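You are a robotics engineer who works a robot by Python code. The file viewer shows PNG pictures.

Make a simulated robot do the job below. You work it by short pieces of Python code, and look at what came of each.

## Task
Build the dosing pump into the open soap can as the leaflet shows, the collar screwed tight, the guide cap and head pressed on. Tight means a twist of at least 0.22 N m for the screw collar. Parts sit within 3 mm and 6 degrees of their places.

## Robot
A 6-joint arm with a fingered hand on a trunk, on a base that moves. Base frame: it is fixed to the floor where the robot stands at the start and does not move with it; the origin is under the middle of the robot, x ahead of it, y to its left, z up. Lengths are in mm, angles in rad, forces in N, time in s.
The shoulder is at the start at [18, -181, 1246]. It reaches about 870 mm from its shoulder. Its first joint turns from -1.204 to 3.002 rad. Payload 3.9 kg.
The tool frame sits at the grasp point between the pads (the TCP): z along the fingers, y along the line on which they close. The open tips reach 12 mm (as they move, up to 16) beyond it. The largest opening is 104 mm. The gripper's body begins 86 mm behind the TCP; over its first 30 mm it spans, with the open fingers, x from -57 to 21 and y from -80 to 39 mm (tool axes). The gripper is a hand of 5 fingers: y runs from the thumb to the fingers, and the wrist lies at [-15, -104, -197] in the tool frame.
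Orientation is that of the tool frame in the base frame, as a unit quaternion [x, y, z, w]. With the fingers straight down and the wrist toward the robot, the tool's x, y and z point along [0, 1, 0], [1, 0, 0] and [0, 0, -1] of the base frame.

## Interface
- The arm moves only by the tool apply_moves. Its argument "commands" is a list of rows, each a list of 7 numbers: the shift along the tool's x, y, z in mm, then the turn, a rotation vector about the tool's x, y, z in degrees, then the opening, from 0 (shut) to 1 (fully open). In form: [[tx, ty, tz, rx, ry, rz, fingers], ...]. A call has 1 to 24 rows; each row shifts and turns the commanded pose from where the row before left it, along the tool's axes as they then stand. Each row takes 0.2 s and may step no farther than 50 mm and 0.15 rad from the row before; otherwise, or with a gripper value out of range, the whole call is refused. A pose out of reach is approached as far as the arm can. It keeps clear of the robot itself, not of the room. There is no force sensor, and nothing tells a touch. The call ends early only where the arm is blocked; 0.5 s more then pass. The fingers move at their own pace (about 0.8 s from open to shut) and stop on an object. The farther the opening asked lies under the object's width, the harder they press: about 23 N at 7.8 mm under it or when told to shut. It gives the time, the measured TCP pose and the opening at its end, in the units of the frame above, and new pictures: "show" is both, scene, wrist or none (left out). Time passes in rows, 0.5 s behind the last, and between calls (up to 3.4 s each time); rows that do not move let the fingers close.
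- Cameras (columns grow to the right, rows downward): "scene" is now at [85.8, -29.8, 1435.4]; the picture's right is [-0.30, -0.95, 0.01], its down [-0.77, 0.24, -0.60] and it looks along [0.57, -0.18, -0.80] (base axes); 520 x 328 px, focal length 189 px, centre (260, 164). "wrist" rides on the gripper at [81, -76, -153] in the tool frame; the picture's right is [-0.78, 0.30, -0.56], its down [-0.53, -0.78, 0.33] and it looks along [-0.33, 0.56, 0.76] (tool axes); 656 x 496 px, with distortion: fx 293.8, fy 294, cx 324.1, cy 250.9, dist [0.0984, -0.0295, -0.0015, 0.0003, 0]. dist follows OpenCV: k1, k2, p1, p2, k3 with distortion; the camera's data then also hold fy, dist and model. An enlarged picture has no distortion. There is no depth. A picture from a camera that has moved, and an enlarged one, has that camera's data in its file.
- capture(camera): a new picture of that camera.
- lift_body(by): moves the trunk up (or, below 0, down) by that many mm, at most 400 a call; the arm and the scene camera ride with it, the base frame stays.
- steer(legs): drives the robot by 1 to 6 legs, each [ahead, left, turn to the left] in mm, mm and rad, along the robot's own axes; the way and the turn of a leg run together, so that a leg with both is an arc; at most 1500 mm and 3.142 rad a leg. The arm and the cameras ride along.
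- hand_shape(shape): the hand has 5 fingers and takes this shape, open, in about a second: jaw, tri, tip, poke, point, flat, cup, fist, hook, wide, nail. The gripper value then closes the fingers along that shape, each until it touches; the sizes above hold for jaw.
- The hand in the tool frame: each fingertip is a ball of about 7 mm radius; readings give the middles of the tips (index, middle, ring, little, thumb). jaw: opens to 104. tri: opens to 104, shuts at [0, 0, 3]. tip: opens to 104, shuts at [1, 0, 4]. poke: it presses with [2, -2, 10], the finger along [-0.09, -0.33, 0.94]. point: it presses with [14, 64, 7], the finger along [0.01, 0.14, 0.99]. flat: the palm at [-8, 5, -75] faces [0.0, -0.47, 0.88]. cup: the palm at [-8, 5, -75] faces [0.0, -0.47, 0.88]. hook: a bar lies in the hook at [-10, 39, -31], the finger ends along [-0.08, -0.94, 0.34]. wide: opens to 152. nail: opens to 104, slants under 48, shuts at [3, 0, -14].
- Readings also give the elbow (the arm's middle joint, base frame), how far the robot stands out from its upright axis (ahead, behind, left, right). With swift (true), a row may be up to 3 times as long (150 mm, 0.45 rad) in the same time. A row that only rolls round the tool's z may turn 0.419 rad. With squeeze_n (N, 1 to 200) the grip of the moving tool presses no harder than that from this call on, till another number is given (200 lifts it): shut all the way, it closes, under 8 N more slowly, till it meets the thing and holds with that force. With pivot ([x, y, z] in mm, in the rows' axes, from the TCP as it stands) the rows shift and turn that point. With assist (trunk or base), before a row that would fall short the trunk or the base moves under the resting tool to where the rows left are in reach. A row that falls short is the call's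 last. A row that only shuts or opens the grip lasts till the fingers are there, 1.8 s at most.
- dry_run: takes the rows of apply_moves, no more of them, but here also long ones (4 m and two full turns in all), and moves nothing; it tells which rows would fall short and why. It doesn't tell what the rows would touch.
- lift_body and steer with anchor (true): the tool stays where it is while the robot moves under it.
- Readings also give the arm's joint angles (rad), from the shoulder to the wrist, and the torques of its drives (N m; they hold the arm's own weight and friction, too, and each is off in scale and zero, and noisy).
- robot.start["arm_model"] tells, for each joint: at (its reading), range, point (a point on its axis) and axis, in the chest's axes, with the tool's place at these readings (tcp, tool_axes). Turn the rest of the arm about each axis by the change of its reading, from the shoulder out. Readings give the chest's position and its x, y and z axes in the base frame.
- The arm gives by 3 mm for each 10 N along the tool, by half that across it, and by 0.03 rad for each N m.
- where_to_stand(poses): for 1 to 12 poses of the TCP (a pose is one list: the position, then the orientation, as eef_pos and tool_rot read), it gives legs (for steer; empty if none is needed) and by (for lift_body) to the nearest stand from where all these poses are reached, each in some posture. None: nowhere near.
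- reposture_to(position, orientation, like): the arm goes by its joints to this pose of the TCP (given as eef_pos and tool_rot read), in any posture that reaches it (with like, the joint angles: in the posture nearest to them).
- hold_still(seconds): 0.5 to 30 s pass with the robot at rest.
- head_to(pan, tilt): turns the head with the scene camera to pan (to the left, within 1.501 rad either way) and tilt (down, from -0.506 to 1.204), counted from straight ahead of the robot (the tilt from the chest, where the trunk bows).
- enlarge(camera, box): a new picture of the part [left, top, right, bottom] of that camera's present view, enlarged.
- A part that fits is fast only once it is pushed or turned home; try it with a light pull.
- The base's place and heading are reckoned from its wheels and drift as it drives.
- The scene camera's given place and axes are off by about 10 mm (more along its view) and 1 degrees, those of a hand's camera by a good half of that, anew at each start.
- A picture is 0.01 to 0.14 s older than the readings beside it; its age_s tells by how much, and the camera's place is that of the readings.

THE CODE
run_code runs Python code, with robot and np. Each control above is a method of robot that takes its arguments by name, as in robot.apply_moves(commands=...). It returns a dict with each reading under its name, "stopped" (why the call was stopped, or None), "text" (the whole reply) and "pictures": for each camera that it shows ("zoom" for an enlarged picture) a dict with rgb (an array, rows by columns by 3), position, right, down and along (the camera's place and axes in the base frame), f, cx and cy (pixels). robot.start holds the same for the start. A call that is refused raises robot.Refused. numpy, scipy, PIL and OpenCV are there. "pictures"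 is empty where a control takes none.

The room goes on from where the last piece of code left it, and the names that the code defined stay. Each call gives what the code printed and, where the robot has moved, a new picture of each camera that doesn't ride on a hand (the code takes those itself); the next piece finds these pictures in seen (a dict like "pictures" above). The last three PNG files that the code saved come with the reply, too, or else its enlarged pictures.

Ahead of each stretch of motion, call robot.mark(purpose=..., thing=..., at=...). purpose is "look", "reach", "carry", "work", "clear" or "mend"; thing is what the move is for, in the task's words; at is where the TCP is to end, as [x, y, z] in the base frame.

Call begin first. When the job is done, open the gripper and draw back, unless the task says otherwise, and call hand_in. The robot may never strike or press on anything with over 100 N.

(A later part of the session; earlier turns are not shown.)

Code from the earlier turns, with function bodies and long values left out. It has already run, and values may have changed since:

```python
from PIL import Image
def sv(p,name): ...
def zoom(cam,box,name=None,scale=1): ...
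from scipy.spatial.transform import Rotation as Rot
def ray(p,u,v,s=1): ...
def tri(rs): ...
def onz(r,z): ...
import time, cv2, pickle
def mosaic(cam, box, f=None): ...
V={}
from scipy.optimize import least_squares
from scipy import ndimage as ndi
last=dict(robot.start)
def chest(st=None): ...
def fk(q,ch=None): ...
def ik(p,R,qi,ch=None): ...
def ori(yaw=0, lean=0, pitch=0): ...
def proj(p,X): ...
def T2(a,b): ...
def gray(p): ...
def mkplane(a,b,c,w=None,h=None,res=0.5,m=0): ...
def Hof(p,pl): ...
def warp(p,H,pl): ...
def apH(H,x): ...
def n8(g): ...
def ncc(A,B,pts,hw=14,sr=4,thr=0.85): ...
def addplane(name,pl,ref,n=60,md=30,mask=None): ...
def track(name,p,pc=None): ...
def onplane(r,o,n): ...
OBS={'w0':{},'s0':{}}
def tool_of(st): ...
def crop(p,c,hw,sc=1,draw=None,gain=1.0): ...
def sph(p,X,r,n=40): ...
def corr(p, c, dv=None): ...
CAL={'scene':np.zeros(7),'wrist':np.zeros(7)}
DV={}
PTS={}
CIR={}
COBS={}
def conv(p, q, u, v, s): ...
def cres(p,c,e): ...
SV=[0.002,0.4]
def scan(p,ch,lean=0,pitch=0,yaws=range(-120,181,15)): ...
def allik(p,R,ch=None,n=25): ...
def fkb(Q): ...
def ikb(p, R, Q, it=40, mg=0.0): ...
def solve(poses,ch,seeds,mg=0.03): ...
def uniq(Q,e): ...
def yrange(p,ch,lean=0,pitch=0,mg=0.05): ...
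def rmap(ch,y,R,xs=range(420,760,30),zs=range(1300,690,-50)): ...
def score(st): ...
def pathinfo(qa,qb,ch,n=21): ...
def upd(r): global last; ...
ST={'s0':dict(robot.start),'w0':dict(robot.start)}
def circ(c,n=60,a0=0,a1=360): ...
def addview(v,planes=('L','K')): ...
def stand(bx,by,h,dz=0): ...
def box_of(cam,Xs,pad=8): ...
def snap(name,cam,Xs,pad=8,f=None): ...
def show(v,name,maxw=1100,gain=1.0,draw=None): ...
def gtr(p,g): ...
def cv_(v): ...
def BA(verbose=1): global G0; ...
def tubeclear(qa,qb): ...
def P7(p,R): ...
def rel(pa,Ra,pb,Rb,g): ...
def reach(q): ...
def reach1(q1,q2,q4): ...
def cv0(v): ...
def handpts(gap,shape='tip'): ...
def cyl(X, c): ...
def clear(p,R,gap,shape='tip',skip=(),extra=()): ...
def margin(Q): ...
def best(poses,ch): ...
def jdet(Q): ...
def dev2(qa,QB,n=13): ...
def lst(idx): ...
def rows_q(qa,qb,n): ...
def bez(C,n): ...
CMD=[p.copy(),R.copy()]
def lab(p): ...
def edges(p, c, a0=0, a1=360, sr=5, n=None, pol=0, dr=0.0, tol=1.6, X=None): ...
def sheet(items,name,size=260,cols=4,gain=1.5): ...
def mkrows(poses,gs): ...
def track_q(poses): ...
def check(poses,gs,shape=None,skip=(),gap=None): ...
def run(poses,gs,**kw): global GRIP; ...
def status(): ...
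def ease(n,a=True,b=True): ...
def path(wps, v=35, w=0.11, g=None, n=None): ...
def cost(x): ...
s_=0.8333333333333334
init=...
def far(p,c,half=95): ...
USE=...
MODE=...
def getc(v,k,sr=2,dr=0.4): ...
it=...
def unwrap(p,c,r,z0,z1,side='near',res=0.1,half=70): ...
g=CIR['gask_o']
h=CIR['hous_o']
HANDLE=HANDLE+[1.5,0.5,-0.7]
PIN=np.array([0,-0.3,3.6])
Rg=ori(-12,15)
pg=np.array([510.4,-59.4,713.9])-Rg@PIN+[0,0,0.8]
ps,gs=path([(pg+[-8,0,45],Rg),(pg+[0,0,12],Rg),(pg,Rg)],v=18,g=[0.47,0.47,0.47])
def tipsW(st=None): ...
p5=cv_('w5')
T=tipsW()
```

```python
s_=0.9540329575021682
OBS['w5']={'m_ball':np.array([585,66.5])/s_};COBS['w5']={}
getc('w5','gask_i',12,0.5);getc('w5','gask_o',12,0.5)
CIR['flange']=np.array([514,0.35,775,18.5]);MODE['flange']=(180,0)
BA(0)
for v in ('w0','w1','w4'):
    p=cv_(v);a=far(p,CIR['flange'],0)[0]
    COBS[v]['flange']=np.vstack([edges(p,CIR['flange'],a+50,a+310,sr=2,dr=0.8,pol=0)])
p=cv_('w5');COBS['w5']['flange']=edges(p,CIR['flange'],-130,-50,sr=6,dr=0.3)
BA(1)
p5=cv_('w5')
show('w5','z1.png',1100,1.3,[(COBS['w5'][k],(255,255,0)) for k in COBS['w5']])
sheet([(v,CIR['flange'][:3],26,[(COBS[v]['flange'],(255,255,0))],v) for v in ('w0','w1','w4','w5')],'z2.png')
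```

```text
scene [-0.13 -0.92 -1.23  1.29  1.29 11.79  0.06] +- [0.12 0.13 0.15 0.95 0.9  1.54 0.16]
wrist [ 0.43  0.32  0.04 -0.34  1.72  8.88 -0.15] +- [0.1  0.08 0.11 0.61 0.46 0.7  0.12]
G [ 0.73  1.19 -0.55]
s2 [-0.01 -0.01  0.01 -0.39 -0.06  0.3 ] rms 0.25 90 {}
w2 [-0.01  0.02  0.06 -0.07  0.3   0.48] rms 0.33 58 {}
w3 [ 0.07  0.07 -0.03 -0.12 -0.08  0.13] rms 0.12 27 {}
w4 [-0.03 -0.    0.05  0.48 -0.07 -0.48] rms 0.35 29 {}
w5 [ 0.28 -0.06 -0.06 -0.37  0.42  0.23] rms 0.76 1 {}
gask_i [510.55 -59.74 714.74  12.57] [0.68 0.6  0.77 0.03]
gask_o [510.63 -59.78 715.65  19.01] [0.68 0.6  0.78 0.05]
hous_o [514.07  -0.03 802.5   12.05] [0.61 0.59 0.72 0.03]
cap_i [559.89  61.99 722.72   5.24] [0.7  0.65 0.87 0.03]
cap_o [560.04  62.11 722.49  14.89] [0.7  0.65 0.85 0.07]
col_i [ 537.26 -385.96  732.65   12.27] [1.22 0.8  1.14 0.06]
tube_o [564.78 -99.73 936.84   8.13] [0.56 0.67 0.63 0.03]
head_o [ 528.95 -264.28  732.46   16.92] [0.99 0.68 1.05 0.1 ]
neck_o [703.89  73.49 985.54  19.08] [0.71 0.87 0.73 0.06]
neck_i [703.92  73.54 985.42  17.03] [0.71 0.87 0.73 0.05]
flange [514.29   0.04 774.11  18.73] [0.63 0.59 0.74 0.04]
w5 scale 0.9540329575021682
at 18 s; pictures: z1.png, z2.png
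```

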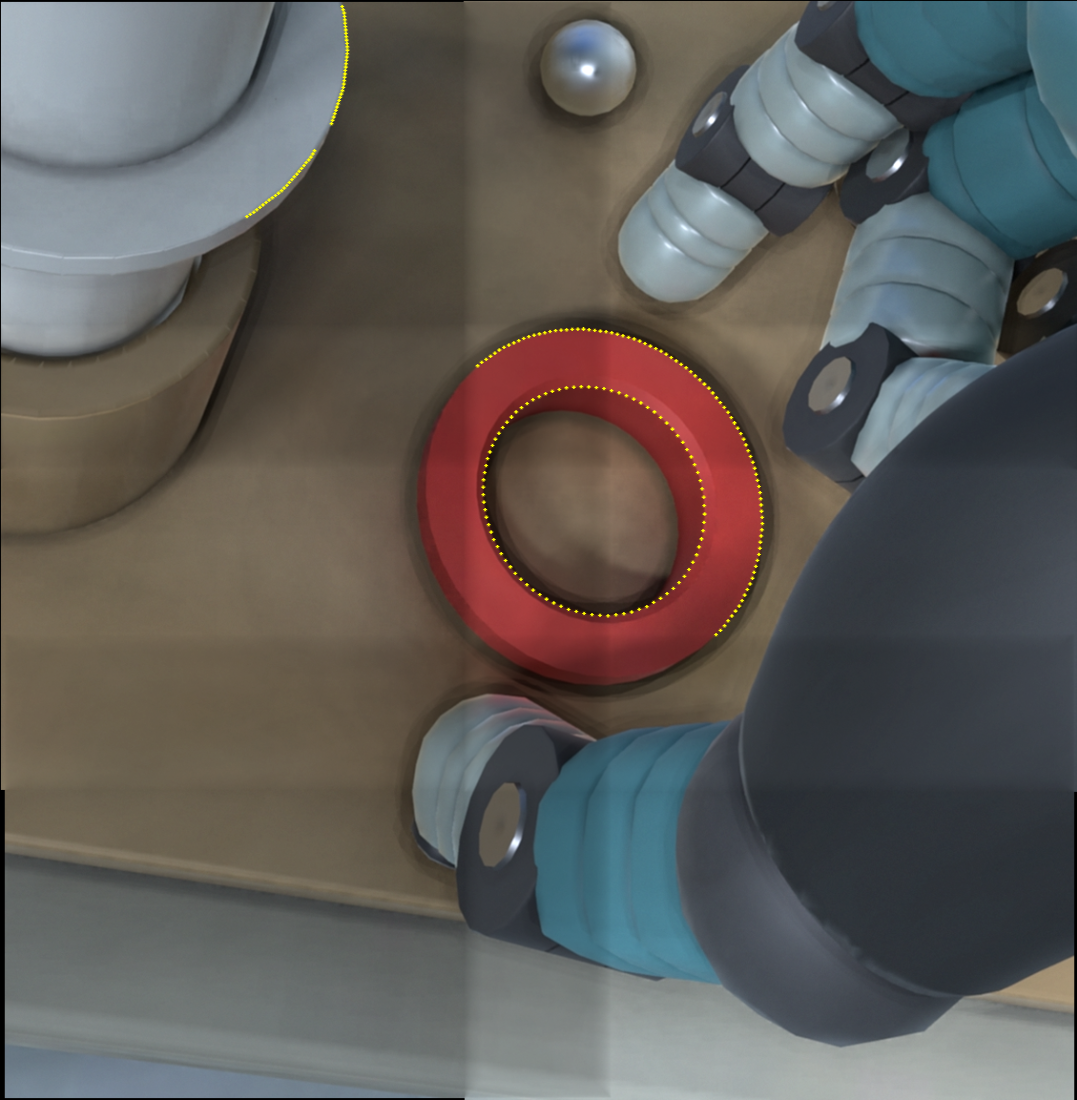

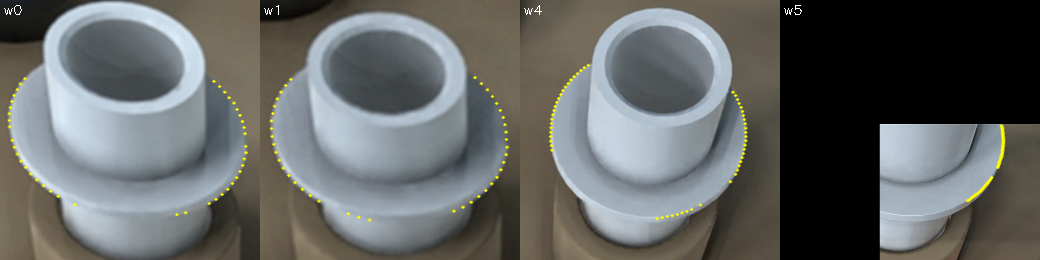

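```python
for v in COBS: COBS[v].pop('flange',None)
CIR.pop('flange');OBS['w5']['m_ball']=np.array([588.5,67.5])/s_
SV[:]=[0.0025,0.5];BA(0);print(DV['w5']*[57.3,57.3,57.3,1,1,1],CIR['gask_o'])
def Rcam(p): return np.array([p['right'],p['down'],p['along']]).T
# nominal wrist camera in the tool frame, averaged over the views
wv=[v for v in V if v in ST and V[v]['cam']=='wrist']
CT_R=Rot.from_matrix([tool_of(ST[v])[1].T@Rcam(V[v]) for v in wv]).mean().as_matrix()
CT_P=np.mean([tool_of(ST[v])[1].T@(V[v]['position']-tool_of(ST[v])[0]) for v in wv],0);print(CT_P)
def camT(p):
    # the calibrated wrist camera in tool axes, for picture p
    q=dict(p);q.update(position=CT_P,right=CT_R[:,0],down=CT_R[:,1],along=CT_R[:,2]);return corr(q,CAL['wrist'])
def tool_true(v):
    c=cv_(v);t=camT(V[v]);R=Rcam(c)@Rcam(t).T;return c['position']-R@t['position'],R
pt,Rt=tool_true('w5');gt=Rt.T@(CIR['gask_o'][:3]-pt);print(pt,'gasket top in tool',gt)
cur=pt+Rt@PIN;d=np.r_[(CIR['gask_o'][:2]-cur[:2]),-2.0];print(cur,d)
robot.mark(purpose='reach',thing='gasket',at=(CMD[0]+d).tolist())
P=(CMD[0]+d,CMD[1])
r=run([P,P,P],[0.47,0.47,0.0],squeeze_n=8)
V['w6']=mosaic('wrist',[255,245,375,400]);ST['w6']=last
p6=cv_('w6');T=tipsW();print(T[[0,4]])
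show('w6','z1.png',1100,1.3,[(proj(p6,circ(CIR['gask_o'])),(255,255,0)),(sph(p6,T[0],6.5),(0,255,255)),(sph(p6,T[4],7.4),(0,255,255))])
```

```text
[ 0.01 -0.05  0.06 -0.36  0.01  0.16] [510.29 -59.69 715.39  19.05]
[  80.87  -75.93 -152.2 ]
[510.32 -60.03 720.72] gasket top in tool [-1.1  -0.08  5.22]
[510.21 -59.03 717.25] [ 0.08 -0.66 -2.  ]
t 19.3 tcp [512.  -60.9 720. ] err [1.42 0.13 3.82] roterr [0.46 0.13 0.07] gap 42.3 tips [0.2, 25.8, 3.3] [-9.2, -4.7, -47.2] [1.0, -32.1, 3.3] 
  q [-0.148, 0.148, 0.0, 1.367, -0.291, -0.621, 1.122] tq [3.74, 4.15, 0.08, 5.19, -0.44, 0.16, -0.22] chest [-18.7, -17.2, 1341.9]
[[537.45 -65.18 716.77]
 [480.96 -52.46 717.21]]
w6 scale 1
at 19 s; pictures: scene, z1.png
```

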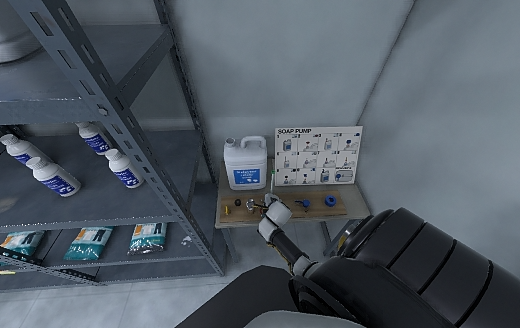

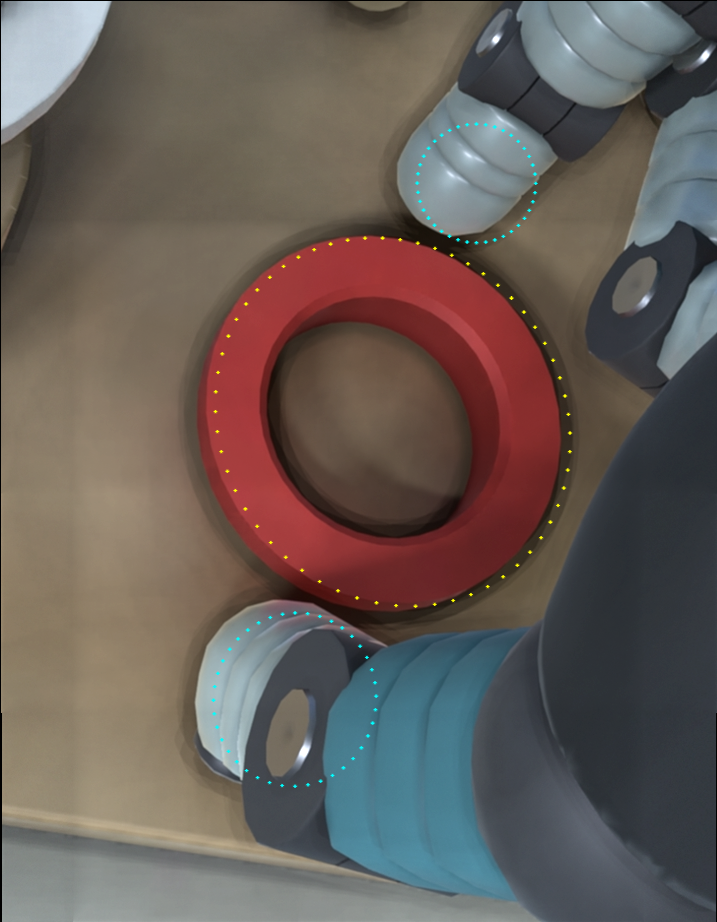

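```python
P=(CMD[0]+[0,0,4.0],CMD[1])
r=run([P,P,P,P],[0,0,0,0],squeeze_n=8)
V['w6']=mosaic('wrist',[255,245,375,400]);ST['w6']=last
p6=cv_('w6');T=tipsW();print(T[[0,4]])
show('w6','z1.png',1100,1.3,[(proj(p6,circ(CIR['gask_o'])),(255,255,0)),(sph(p6,T[0],6.5),(0,255,255)),(sph(p6,T[4],7.4),(0,255,255))])
```

```text
t 20.6 tcp [511.9 -60.8 720.2] err [1.32 0.23 0.02] roterr [0.14 0.17 0.07] gap 28.3 tips [0.2, 15.9, 3.8] [-8.7, -3.1, -50.8] [1.0, -30.8, 3.3] 
  q [-0.152, 0.148, 0.0, 1.374, -0.295, -0.627, 1.124] tq [5.42, 4.4, 0.05, 7.81, -0.65, 0.77, -0.17] chest [-18.6, -18.4, 1342.0]
[[527.69 -62.93 716.53]
 [482.13 -52.64 717.38]]
w6 scale 1
at 21 s; pictures: scene, z1.png
```

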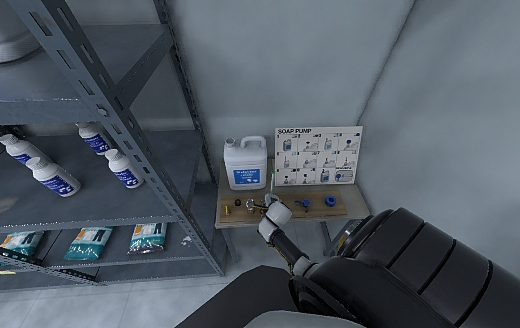

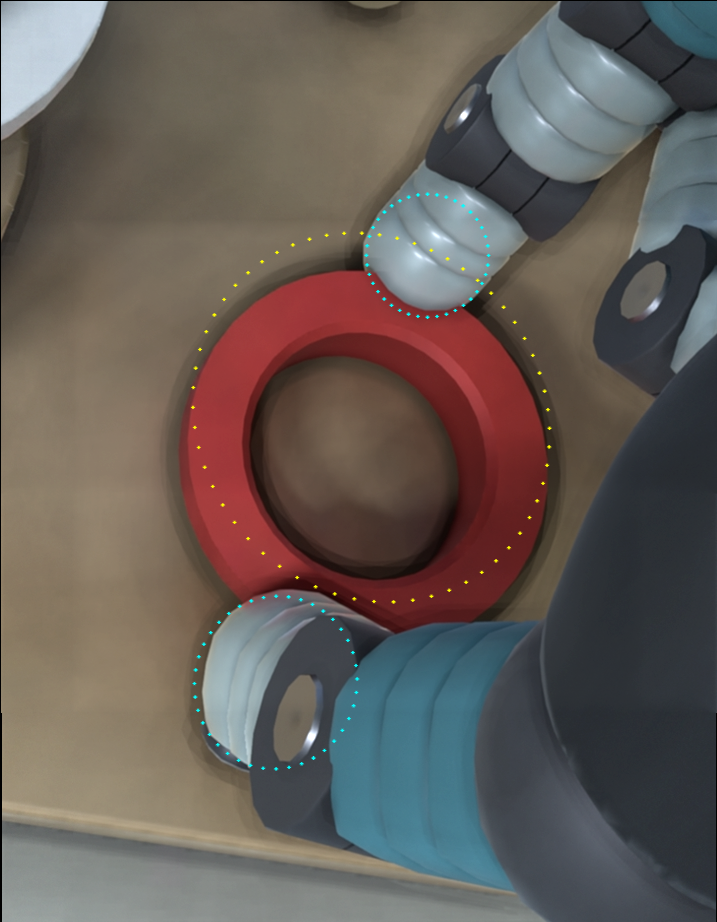

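```python
def frame_cam(p,o,R):
    q=dict(p);q.update(position=R.T@(p['position']-o),right=R.T@p['right'],down=R.T@p['down'],along=R.T@p['along']);return q
def tiltR(a): return Rot.from_rotvec([a[0],a[1],0]).as_matrix()
def fitpart(p,o,circles,tilt=True,sr=8,R0_=np.eye(3),fixz=False,it=3,tsig=None):
    # circles: (dz,r,a0,a1,pol), angles from the direction away from the camera; returns origin, rotation, edges
    o=np.array(o,float);R=R0_.copy();lab(p)
    for k in range(it):
        q=frame_cam(p,o,R);es=[]
        for dz,r,a0,a1,pol in circles:
            c=np.array([0,0,dz,r]);a=far(q,c,0)[0];es.append(edges(q,c,a+a0,a+a1,sr=sr if k==0 else 2,pol=pol,dr=0.3 if k==0 else 0.1))
        def f(x):
            q=frame_cam(p,o+x[:3]*[1,1,0 if fixz else 1],R@tiltR(x[3:]*tilt/50))
            return np.concatenate([cres(q,np.array([0,0,c[0],c[1]]),e) for c,e in zip(circles,es) if len(e)]+[x*1e-3])
        s=least_squares(f,np.zeros(5),loss='soft_l1',f_scale=0.4);o=o+s.x[:3]*[1,1,0 if fixz else 1];R=R@tiltR(s.x[3:]*tilt/50)
    return o,R,np.vstack(es),np.sqrt(np.mean(s.fun**2))
GC=[(0,19.05,-90,-40,0),(0,19.05,10,90,0),(-0.95,12.58,-180,180,1)]
p6=cv_('w6')
X=onz(ray(p6,366,452),715.4)
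o,R,e,rms=fitpart(p6,X,GC,sr=10);pt,Rt=tool_true('w6')
print(o,np.degrees(np.arccos(R[2,2])),R[:,2],rms,'tool',Rt.T@(o-pt))
p=zoom('wrist',[285,255,345,305],'z2.png',1.4)
show('w6','z1.png',1100,1.3,[(e,(255,255,0))])
b,_=box_of('scene',[o],15);p=zoom('scene',b,'z3.png',1.5)
```

```text
[506.28 -60.08 714.54] 0.4052906038848302 [-0.01  0.    1.  ] 0.20601637927387742 tool [-0.91 -5.79  5.48]
w6 scale 1
at 21 s; pictures: z2.png, z1.png, z3.png
```

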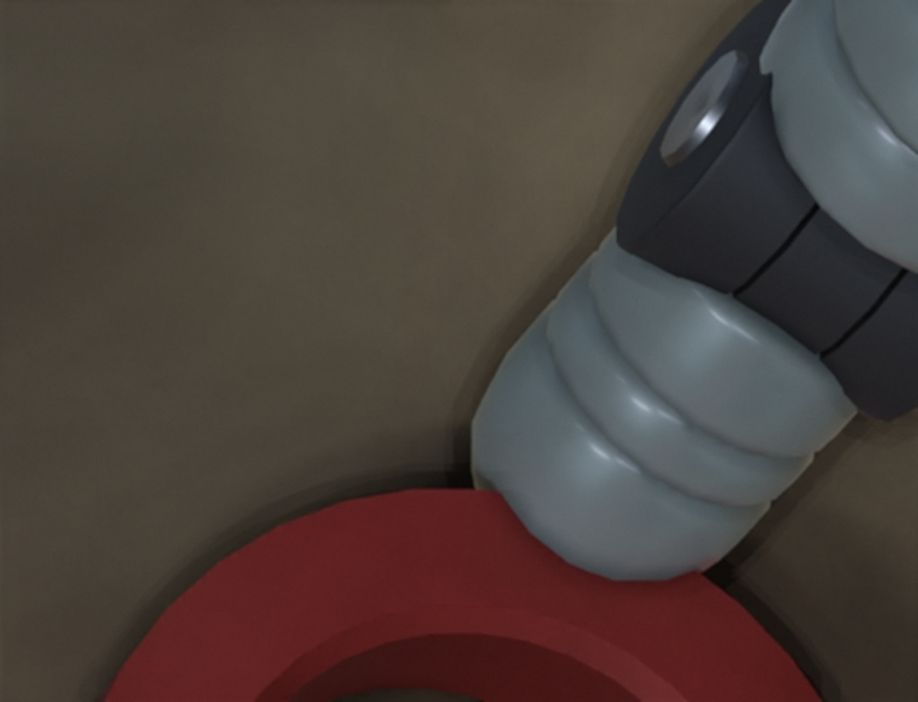

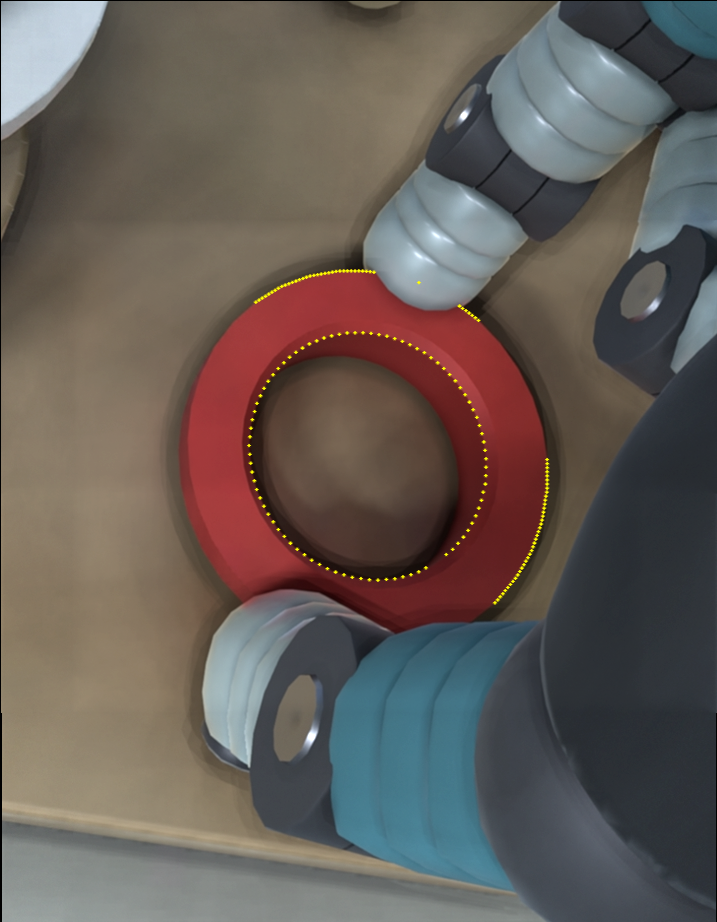

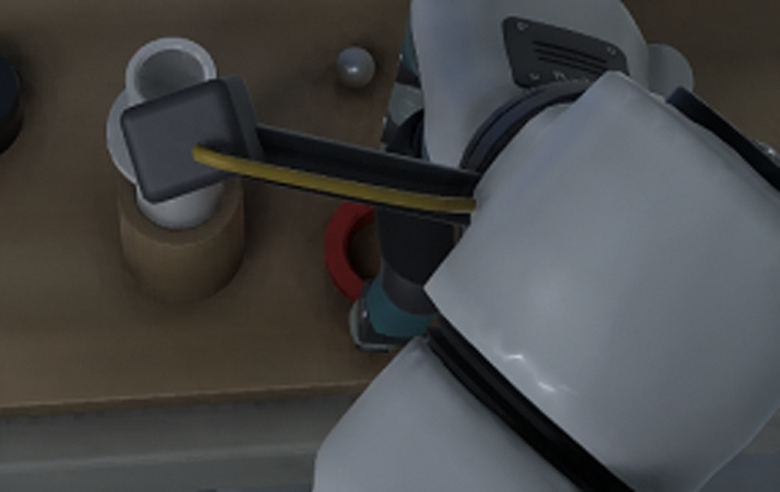

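```python
robot.mark(purpose='carry',thing='gasket',at=[704,73.5,995])
p0=CMD[0].copy();Rg=CMD[1]
ps=[(p0+[0,0,z],Rg) for z in (3,8,16,26,36,42)];gs=[0]*len(ps);check(ps,gs,gap=38)
r=run(ps,gs)
def wsnap(name,box=[255,235,385,400],f=None):
    V[name]=mosaic('wrist',box,f);ST[name]=last;return cv_(name)
p=wsnap('w7');pt,Rt=tool_true('w7')
o,R,e,rms=fitpart(p,pt+Rt@[-0.9,-5.8,5.5],GC,sr=14)
print(o,np.degrees(np.arccos(R[2,2])),R[:,2],rms,'tool',Rt.T@(o-pt))
show('w7','z1.png',1100,1.3,[(e,(255,255,0))])
```

```text
rows 6 maxstep 10.0 mm 0.000 rad ikerr 0.0 margin 0.11 dq 0.05 clear 12.7 th @0 qend [-0.19  0.17  1.55 -0.24 -0.76  1.08]
dry: every row is in reach
t 22.4 tcp [512.2 -60.8 762.3] err [1.62 0.23 0.12] roterr [0.45 0.11 0.23] gap 32.0 tips [-0.3, 17.4, 3.6] [-9.0, -3.4, -54.9] [0.7, -30.7, 3.3] 
  q [-0.195, 0.168, 0.0, 1.562, -0.236, -0.768, 1.072] tq [4.91, 4.41, -0.07, 9.09, -0.81, 0.74, -0.18] chest [-18.3, -18.6, 1342.0]
[505.78 -59.14 756.85] 5.317951367419069 [-0.08  0.05  1.  ] 0.6196247772971177 tool [-0.65 -5.95  5.32]
w7 scale 1
at 22 s; pictures: scene, z1.png
```

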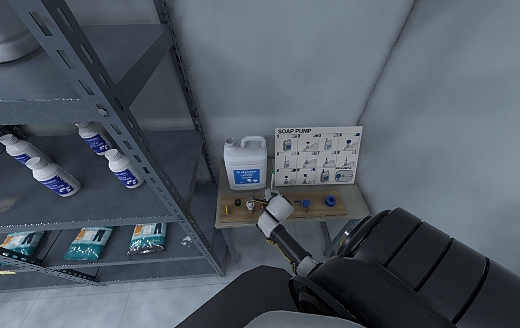

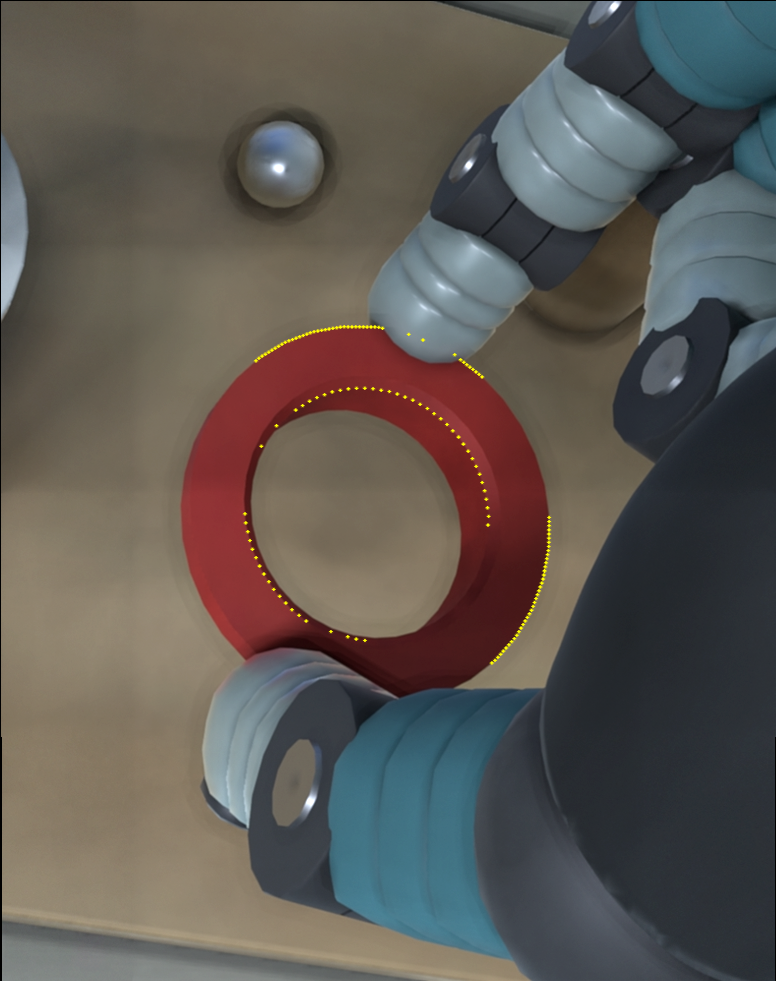

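```python
GC=[(0,19.05,-90,-40,0),(0,19.05,25,90,0),(-0.95,12.58,-100,100,1),(-0.95,12.58,110,250,0)]
o,R,e,rms=fitpart(p,pt+Rt@[-0.9,-5.8,5.5],GC,sr=8)
print(o,np.degrees(np.arccos(R[2,2])),R[:,2],rms,'tool',Rt.T@(o-pt))
gT=Rt.T@(o-pt)
NK=CIR['neck_o'][:3].copy();print(NK)
for y in (-30,-12,0,15,30,45,60):
    R=ori(y,15);pp=NK+[0,0,3.2]-R@gT;print(y,clear(pp,R,50),best([(pp,R)],chest(last))[0])
Rn=ori(15,15);pn=NK+[0,0,28]-Rn@gT
ps,gs=path([((505,-50,860),ori(-8,15)),((545,-5,985),ori(5,15)),((630,55,1030),ori(12,15)),(pn,Rn)],v=36);check(ps,gs,gap=38)
```

```text
[506.13 -59.52 756.66] 2.4974727928485914 [-0.04  0.    1.  ] 0.3070849180013119 tool [-0.99 -5.52  5.43]
[703.73  73.6  985.4 ]
-30 (np.float64(19.085494893371575), 'handle') [0.3]
-12 (np.float64(20.008589713624556), 'handle') [0.34]
0 (np.float64(19.50438753229748), 'handle') [0.4]
15 (np.float64(21.698390835874193), 'can') [0.48]
30 (np.float64(21.698390835874193), 'can') [0.59]
45 (np.float64(21.698390835874193), 'can') [0.61]
60 (np.float64(19.785933000433026), 'handle') [0.32]
rows 15 maxstep 37.4 mm 0.056 rad ikerr 0.0 margin 0.13 dq 0.15 clear 17.0 tube @0 qend [ 0.66  0.25  1.34  0.27 -1.32  0.34]
dry: every row is in reach
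at 22 s; pictures: scene
```

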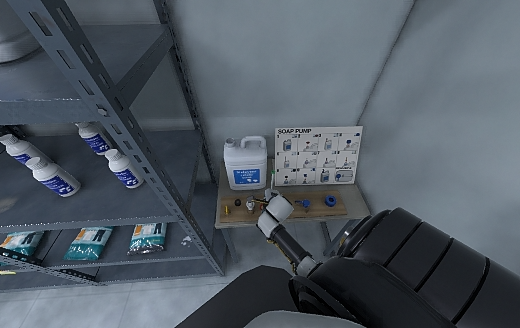

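```python
r=run(ps,gs)
p=wsnap('w8',[215,215,405,440]);pt,Rt=tool_true('w8')
snap('s8','scene',[NK+[0,60,60],NK+[0,-120,-150],NK+[-70,60,-200]])
show('w8','z1.png',1200,1.2,[(proj(p,circ(CIR['neck_o'])),(255,255,0)),(proj(p,circ(CIR['neck_i'])),(255,255,0))]);show('s8','z2.png',gain=1.3)
```

```text
t 26.6 tcp [ 710.8   74.6 1016.8] err [ 1.62  0.01 -2.1 ] roterr [-0.02  0.09 -0.16] gap 0.0 tips [1.6, 3.0, 3.5] [-8.7, -4.2, -47.9] [0.3, -7.1, 2.9] 
  q [0.656, 0.248, 0.0, 1.353, 0.265, -1.328, 0.346] tq [16.61, 4.64, -0.17, 8.71, -0.45, 1.16, -0.15] chest [-16.0, -16.7, 1342.6]
w8 scale 0.9049773755656109
s8 scale 1
at 31 s; pictures: scene, z1.png, z2.png
```

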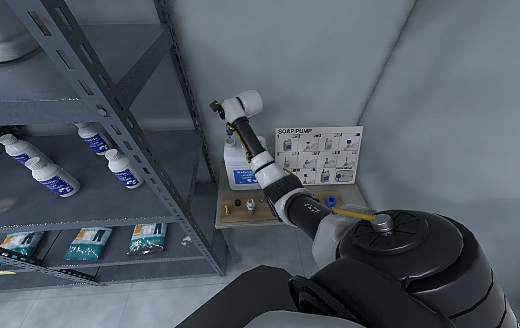

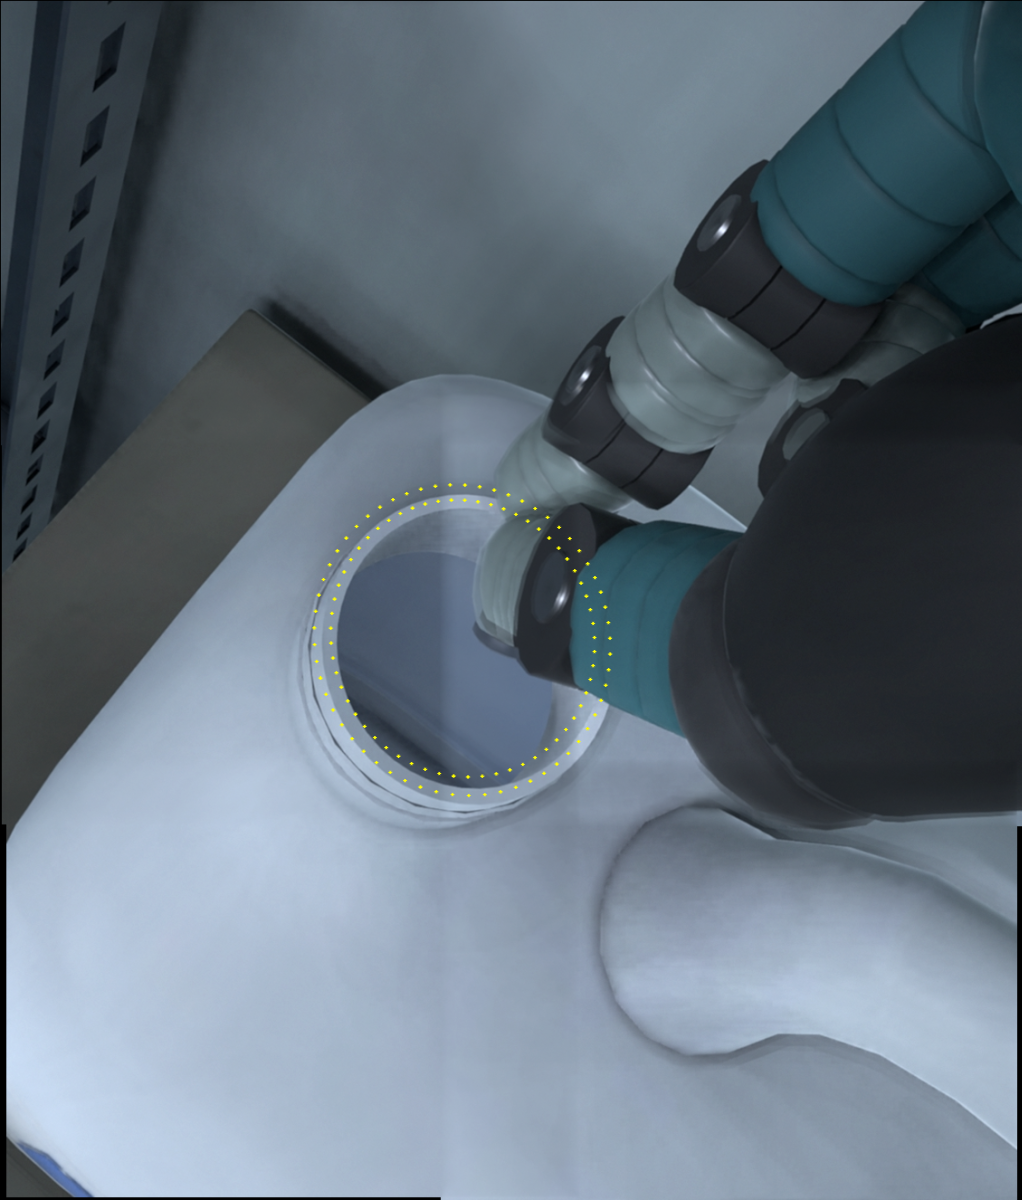

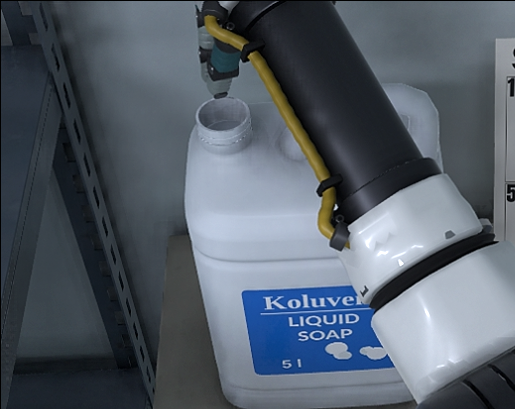

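```python
V['s8b']=mosaic('scene',[170,110,380,300]);show('s8b','z1.png',1300,1.5)
V['w8b']=mosaic('wrist',[0,0,656,496],f=588.);show('w8b','z2.png',1300,1.3)
def red(p):
    a=p['rgb'].astype(int);m=(a[...,0]>a[...,1]*1.7+8)&(a[...,0]>a[...,2]*1.6+8)
    l,n=ndi.label(m);return [(int(s),np.round(c[::-1])) for s,c in zip(ndi.sum(m,l,range(1,n+1)),ndi.center_of_mass(m,l,range(1,n+1))) if s>8]
print(red(V['s8b']),red(V['w8b']))
```

```text
s8b scale 1
w8b scale 1
[(113, array([880., 154.])), (10, array([941., 188.])), (34, array([824., 195.])), (47, array([832., 198.])), (10, array([1071.,  213.])), (10, array([827., 218.])), (10, array([1057.,  312.])), (9, array([820., 325.])), (10, array([692., 325.]))] []
at 36 s; pictures: z1.png, z2.png
```

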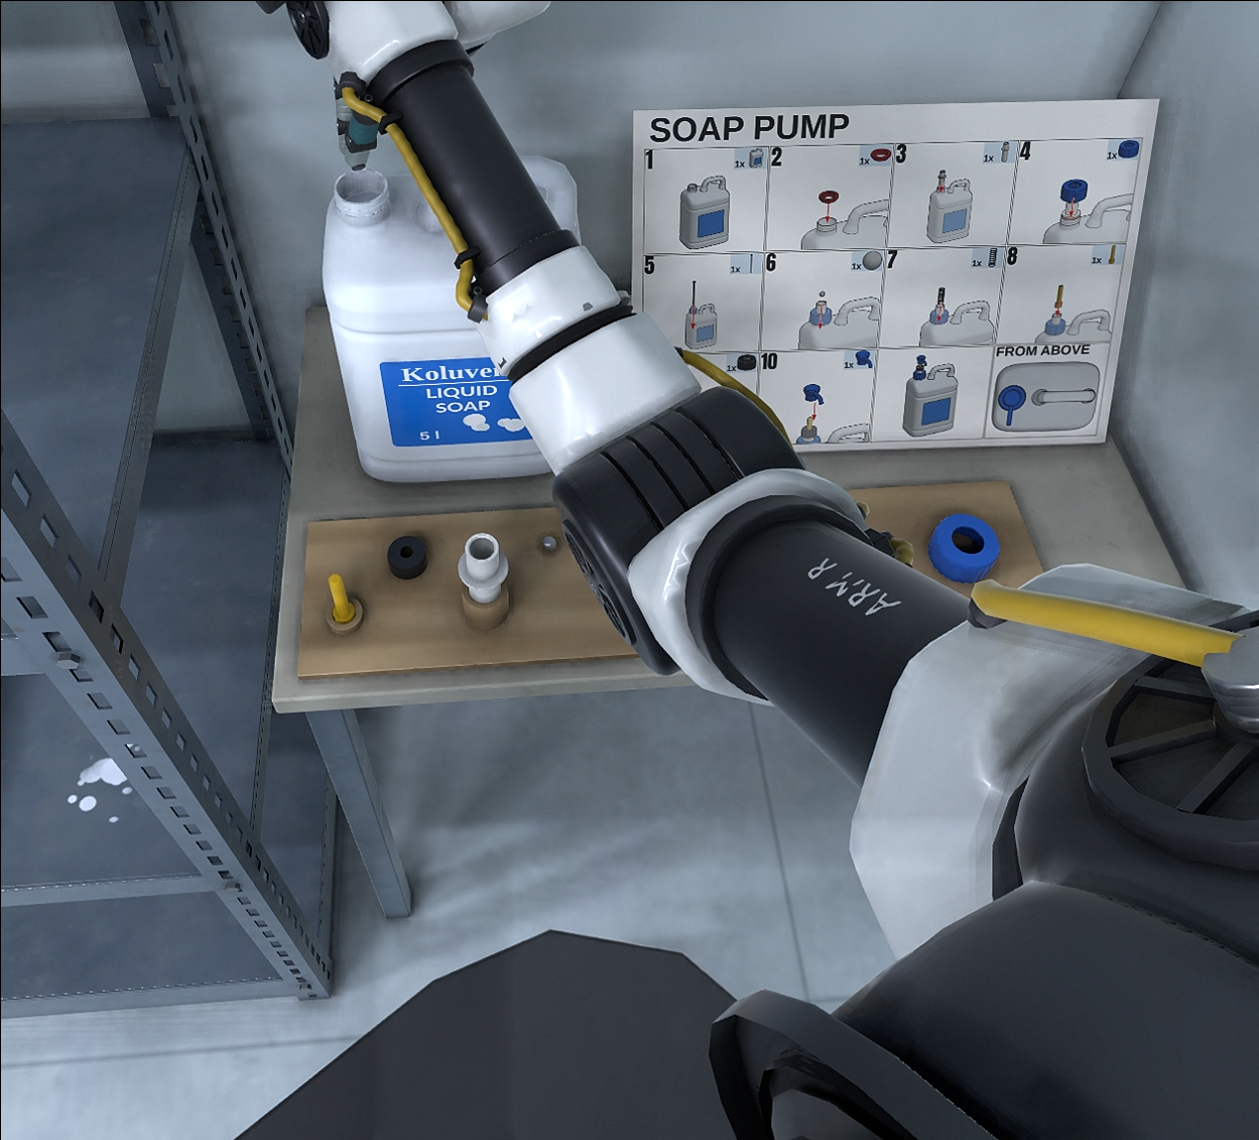

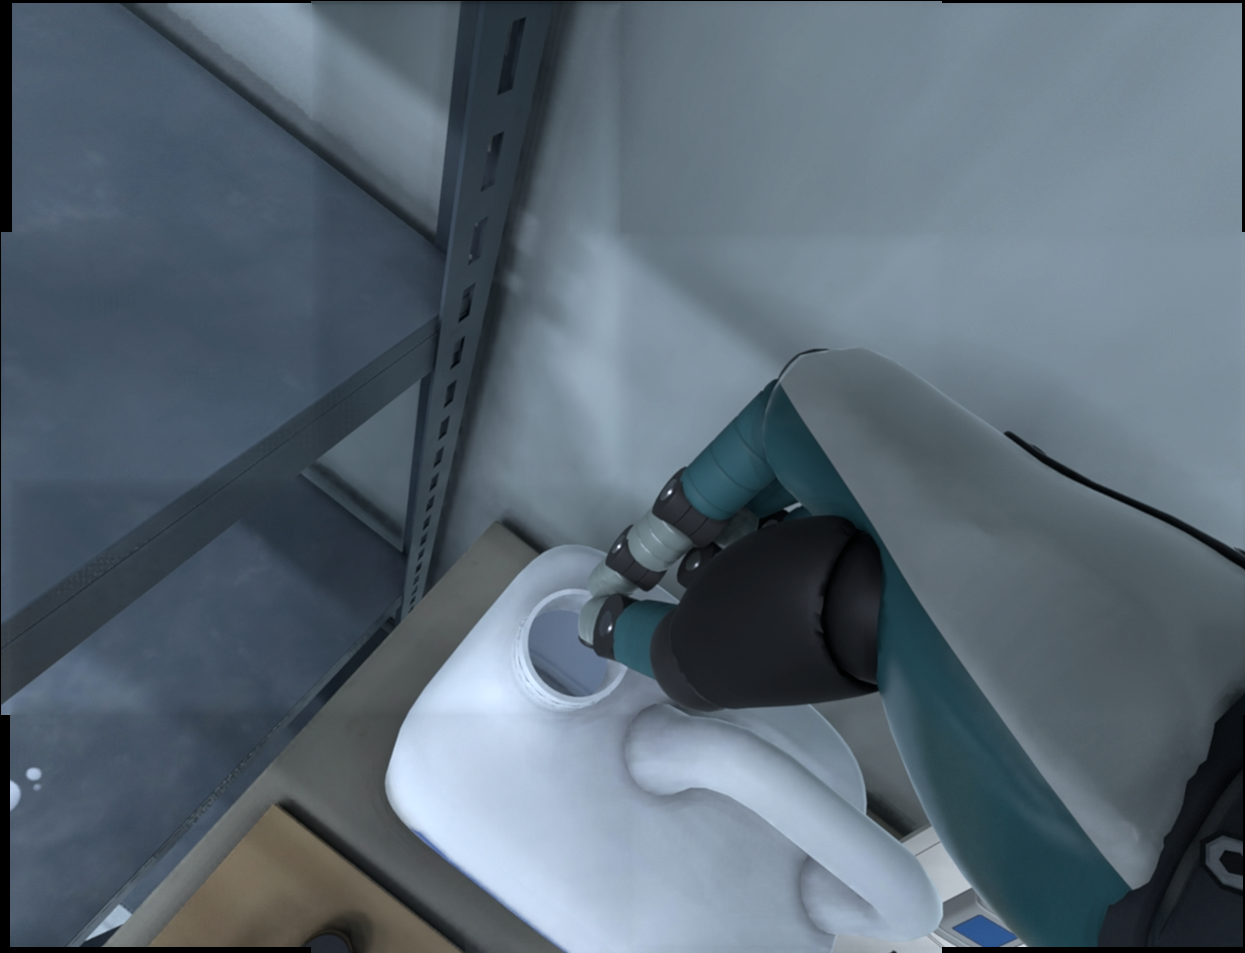

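```python
OBS['w8']={};COBS['w8']={}
p=cv_('w8');o,R,e,rms=fitpart(p,NK,[(0,19.08,60,260,-1),(0,17.03,20,270,1)],sr=14,tilt=False);print(o,rms)
for k,pol in (('neck_o',-1),('neck_i',1)):
    c=np.r_[o,CIR[k][3]];a=far(p,c,0)[0];COBS['w8'][k]=edges(p,c,a+15,a+250,sr=2,pol=0,dr=0.15)
sheet([('w8',o,26,[(COBS['w8'][k],(255,255,0)) for k in COBS['w8']],'w8')],'z3.png',500,1,1.1)
robot.mark(purpose='mend',thing='gasket',at=[520,-50,990])
ps,gs=path([((640,45,1030),ori(12,15)),((520,-50,995),ori(0,15))],v=36,g=0.5);ok=check(ps,gs)
if ok:
    r=run(ps,gs)
    V['w9']=mosaic('wrist',[0,0,656,496],f=588.);ST['w9']=last;show('w9','z2.png',1300,1.3)
    V['s9']=mosaic('scene',[170,110,380,300]);show('s9','z1.png',1100,1.5);print(red(V['s9']),red(V['w9']))
```

```text
[702.91  72.29 986.31] 0.8251553621716616
rows 9 maxstep 34.9 mm 0.047 rad ikerr 0.0 margin 0.26 dq 0.15 clear 45.5 handle @0 qend [-0.16  0.53  2.26  0.21 -1.42  0.97]
dry: every row is in reach
t 38.4 tcp [520.4 -49.7 996. ] err [0.4 0.3 1. ] roterr [ 0.19  0.1  -0.15] gap 50.4 tips [-0.3, 32.8, 3.7] [-8.2, -2.7, -47.6] [0.4, -33.8, 2.9] 
  q [-0.136, 0.506, 0.0, 2.257, 0.199, -1.44, 0.949] tq [6.44, 7.65, 0.09, 7.42, -0.83, 1.09, -0.22] chest [-17.7, -17.5, 1342.1]
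w9 scale 1
s9 scale 0.8737092930897538
[(114, array([879., 154.])), (12, array([939., 187.])), (38, array([823., 194.])), (47, array([830., 198.])), (12, array([1069.,  212.])), (11, array([825., 218.])), (9, array([1055.,  311.])), (9, array([812., 415.]))] [(43, array([1058.,  455.])), (14, array([1066.,  461.]))]
at 38 s; pictures: scene, z3.png, z2.png, z1.png
```

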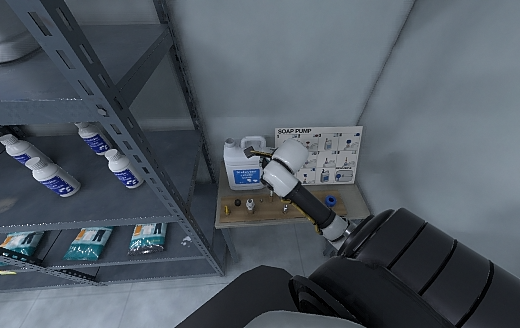

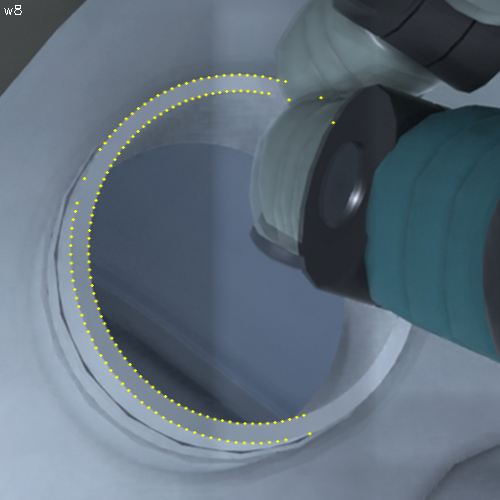

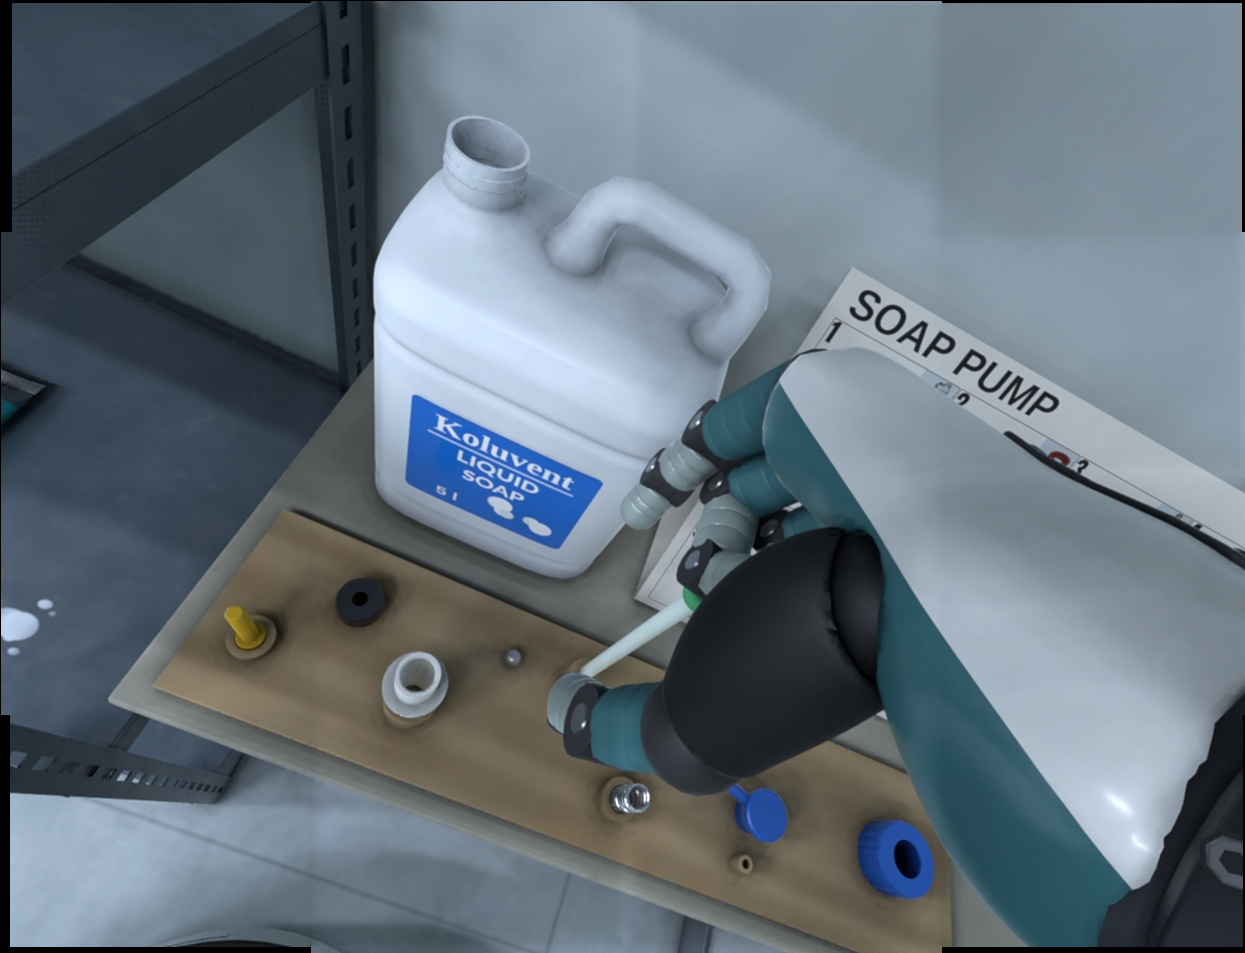

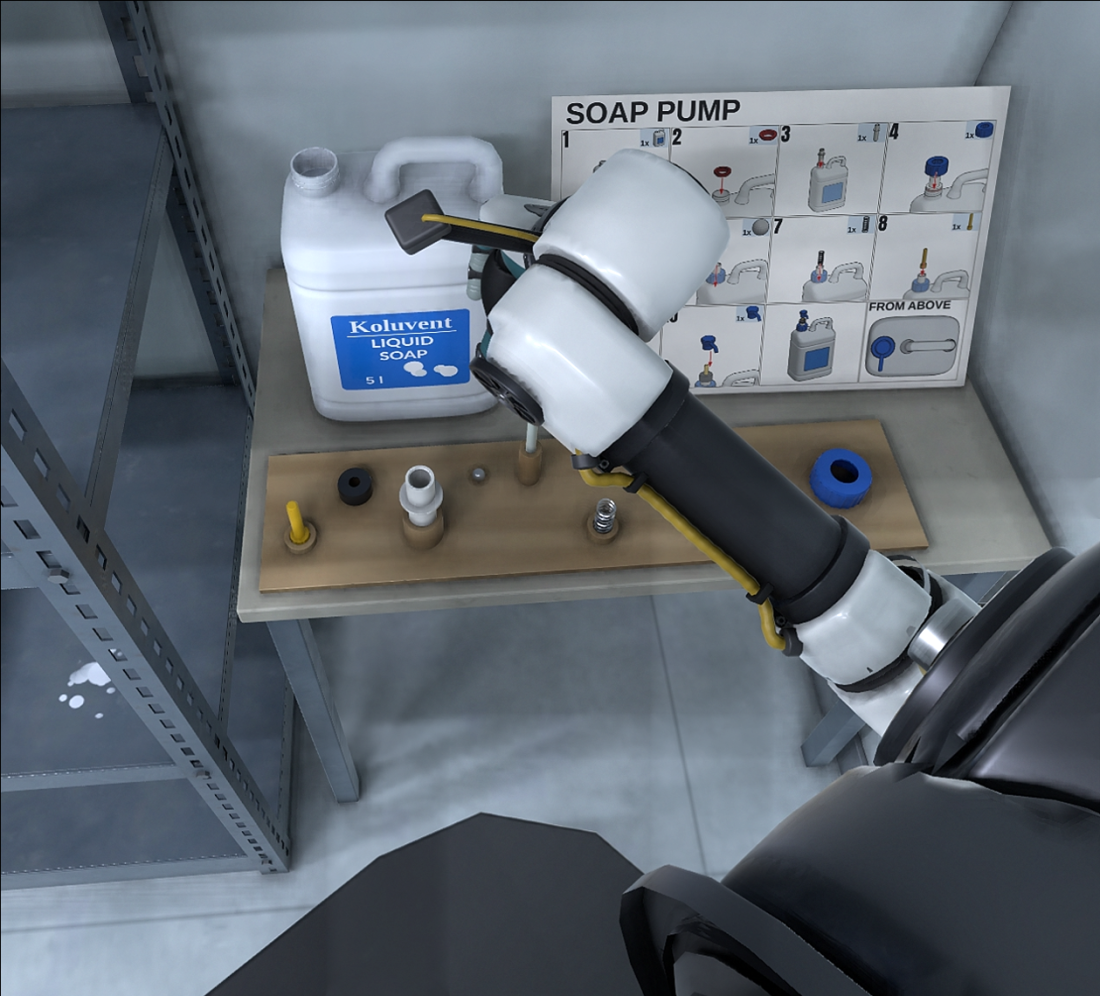

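```python
V['s9b']=mosaic('scene',[0,0,520,328],f=567.);show('s9b','z1.png',1600,1.6);print(red(V['s9b']))
```

```text
s9b scale 1
[(16, array([949., 405.]))]
at 38 s; pictures: z1.png
```

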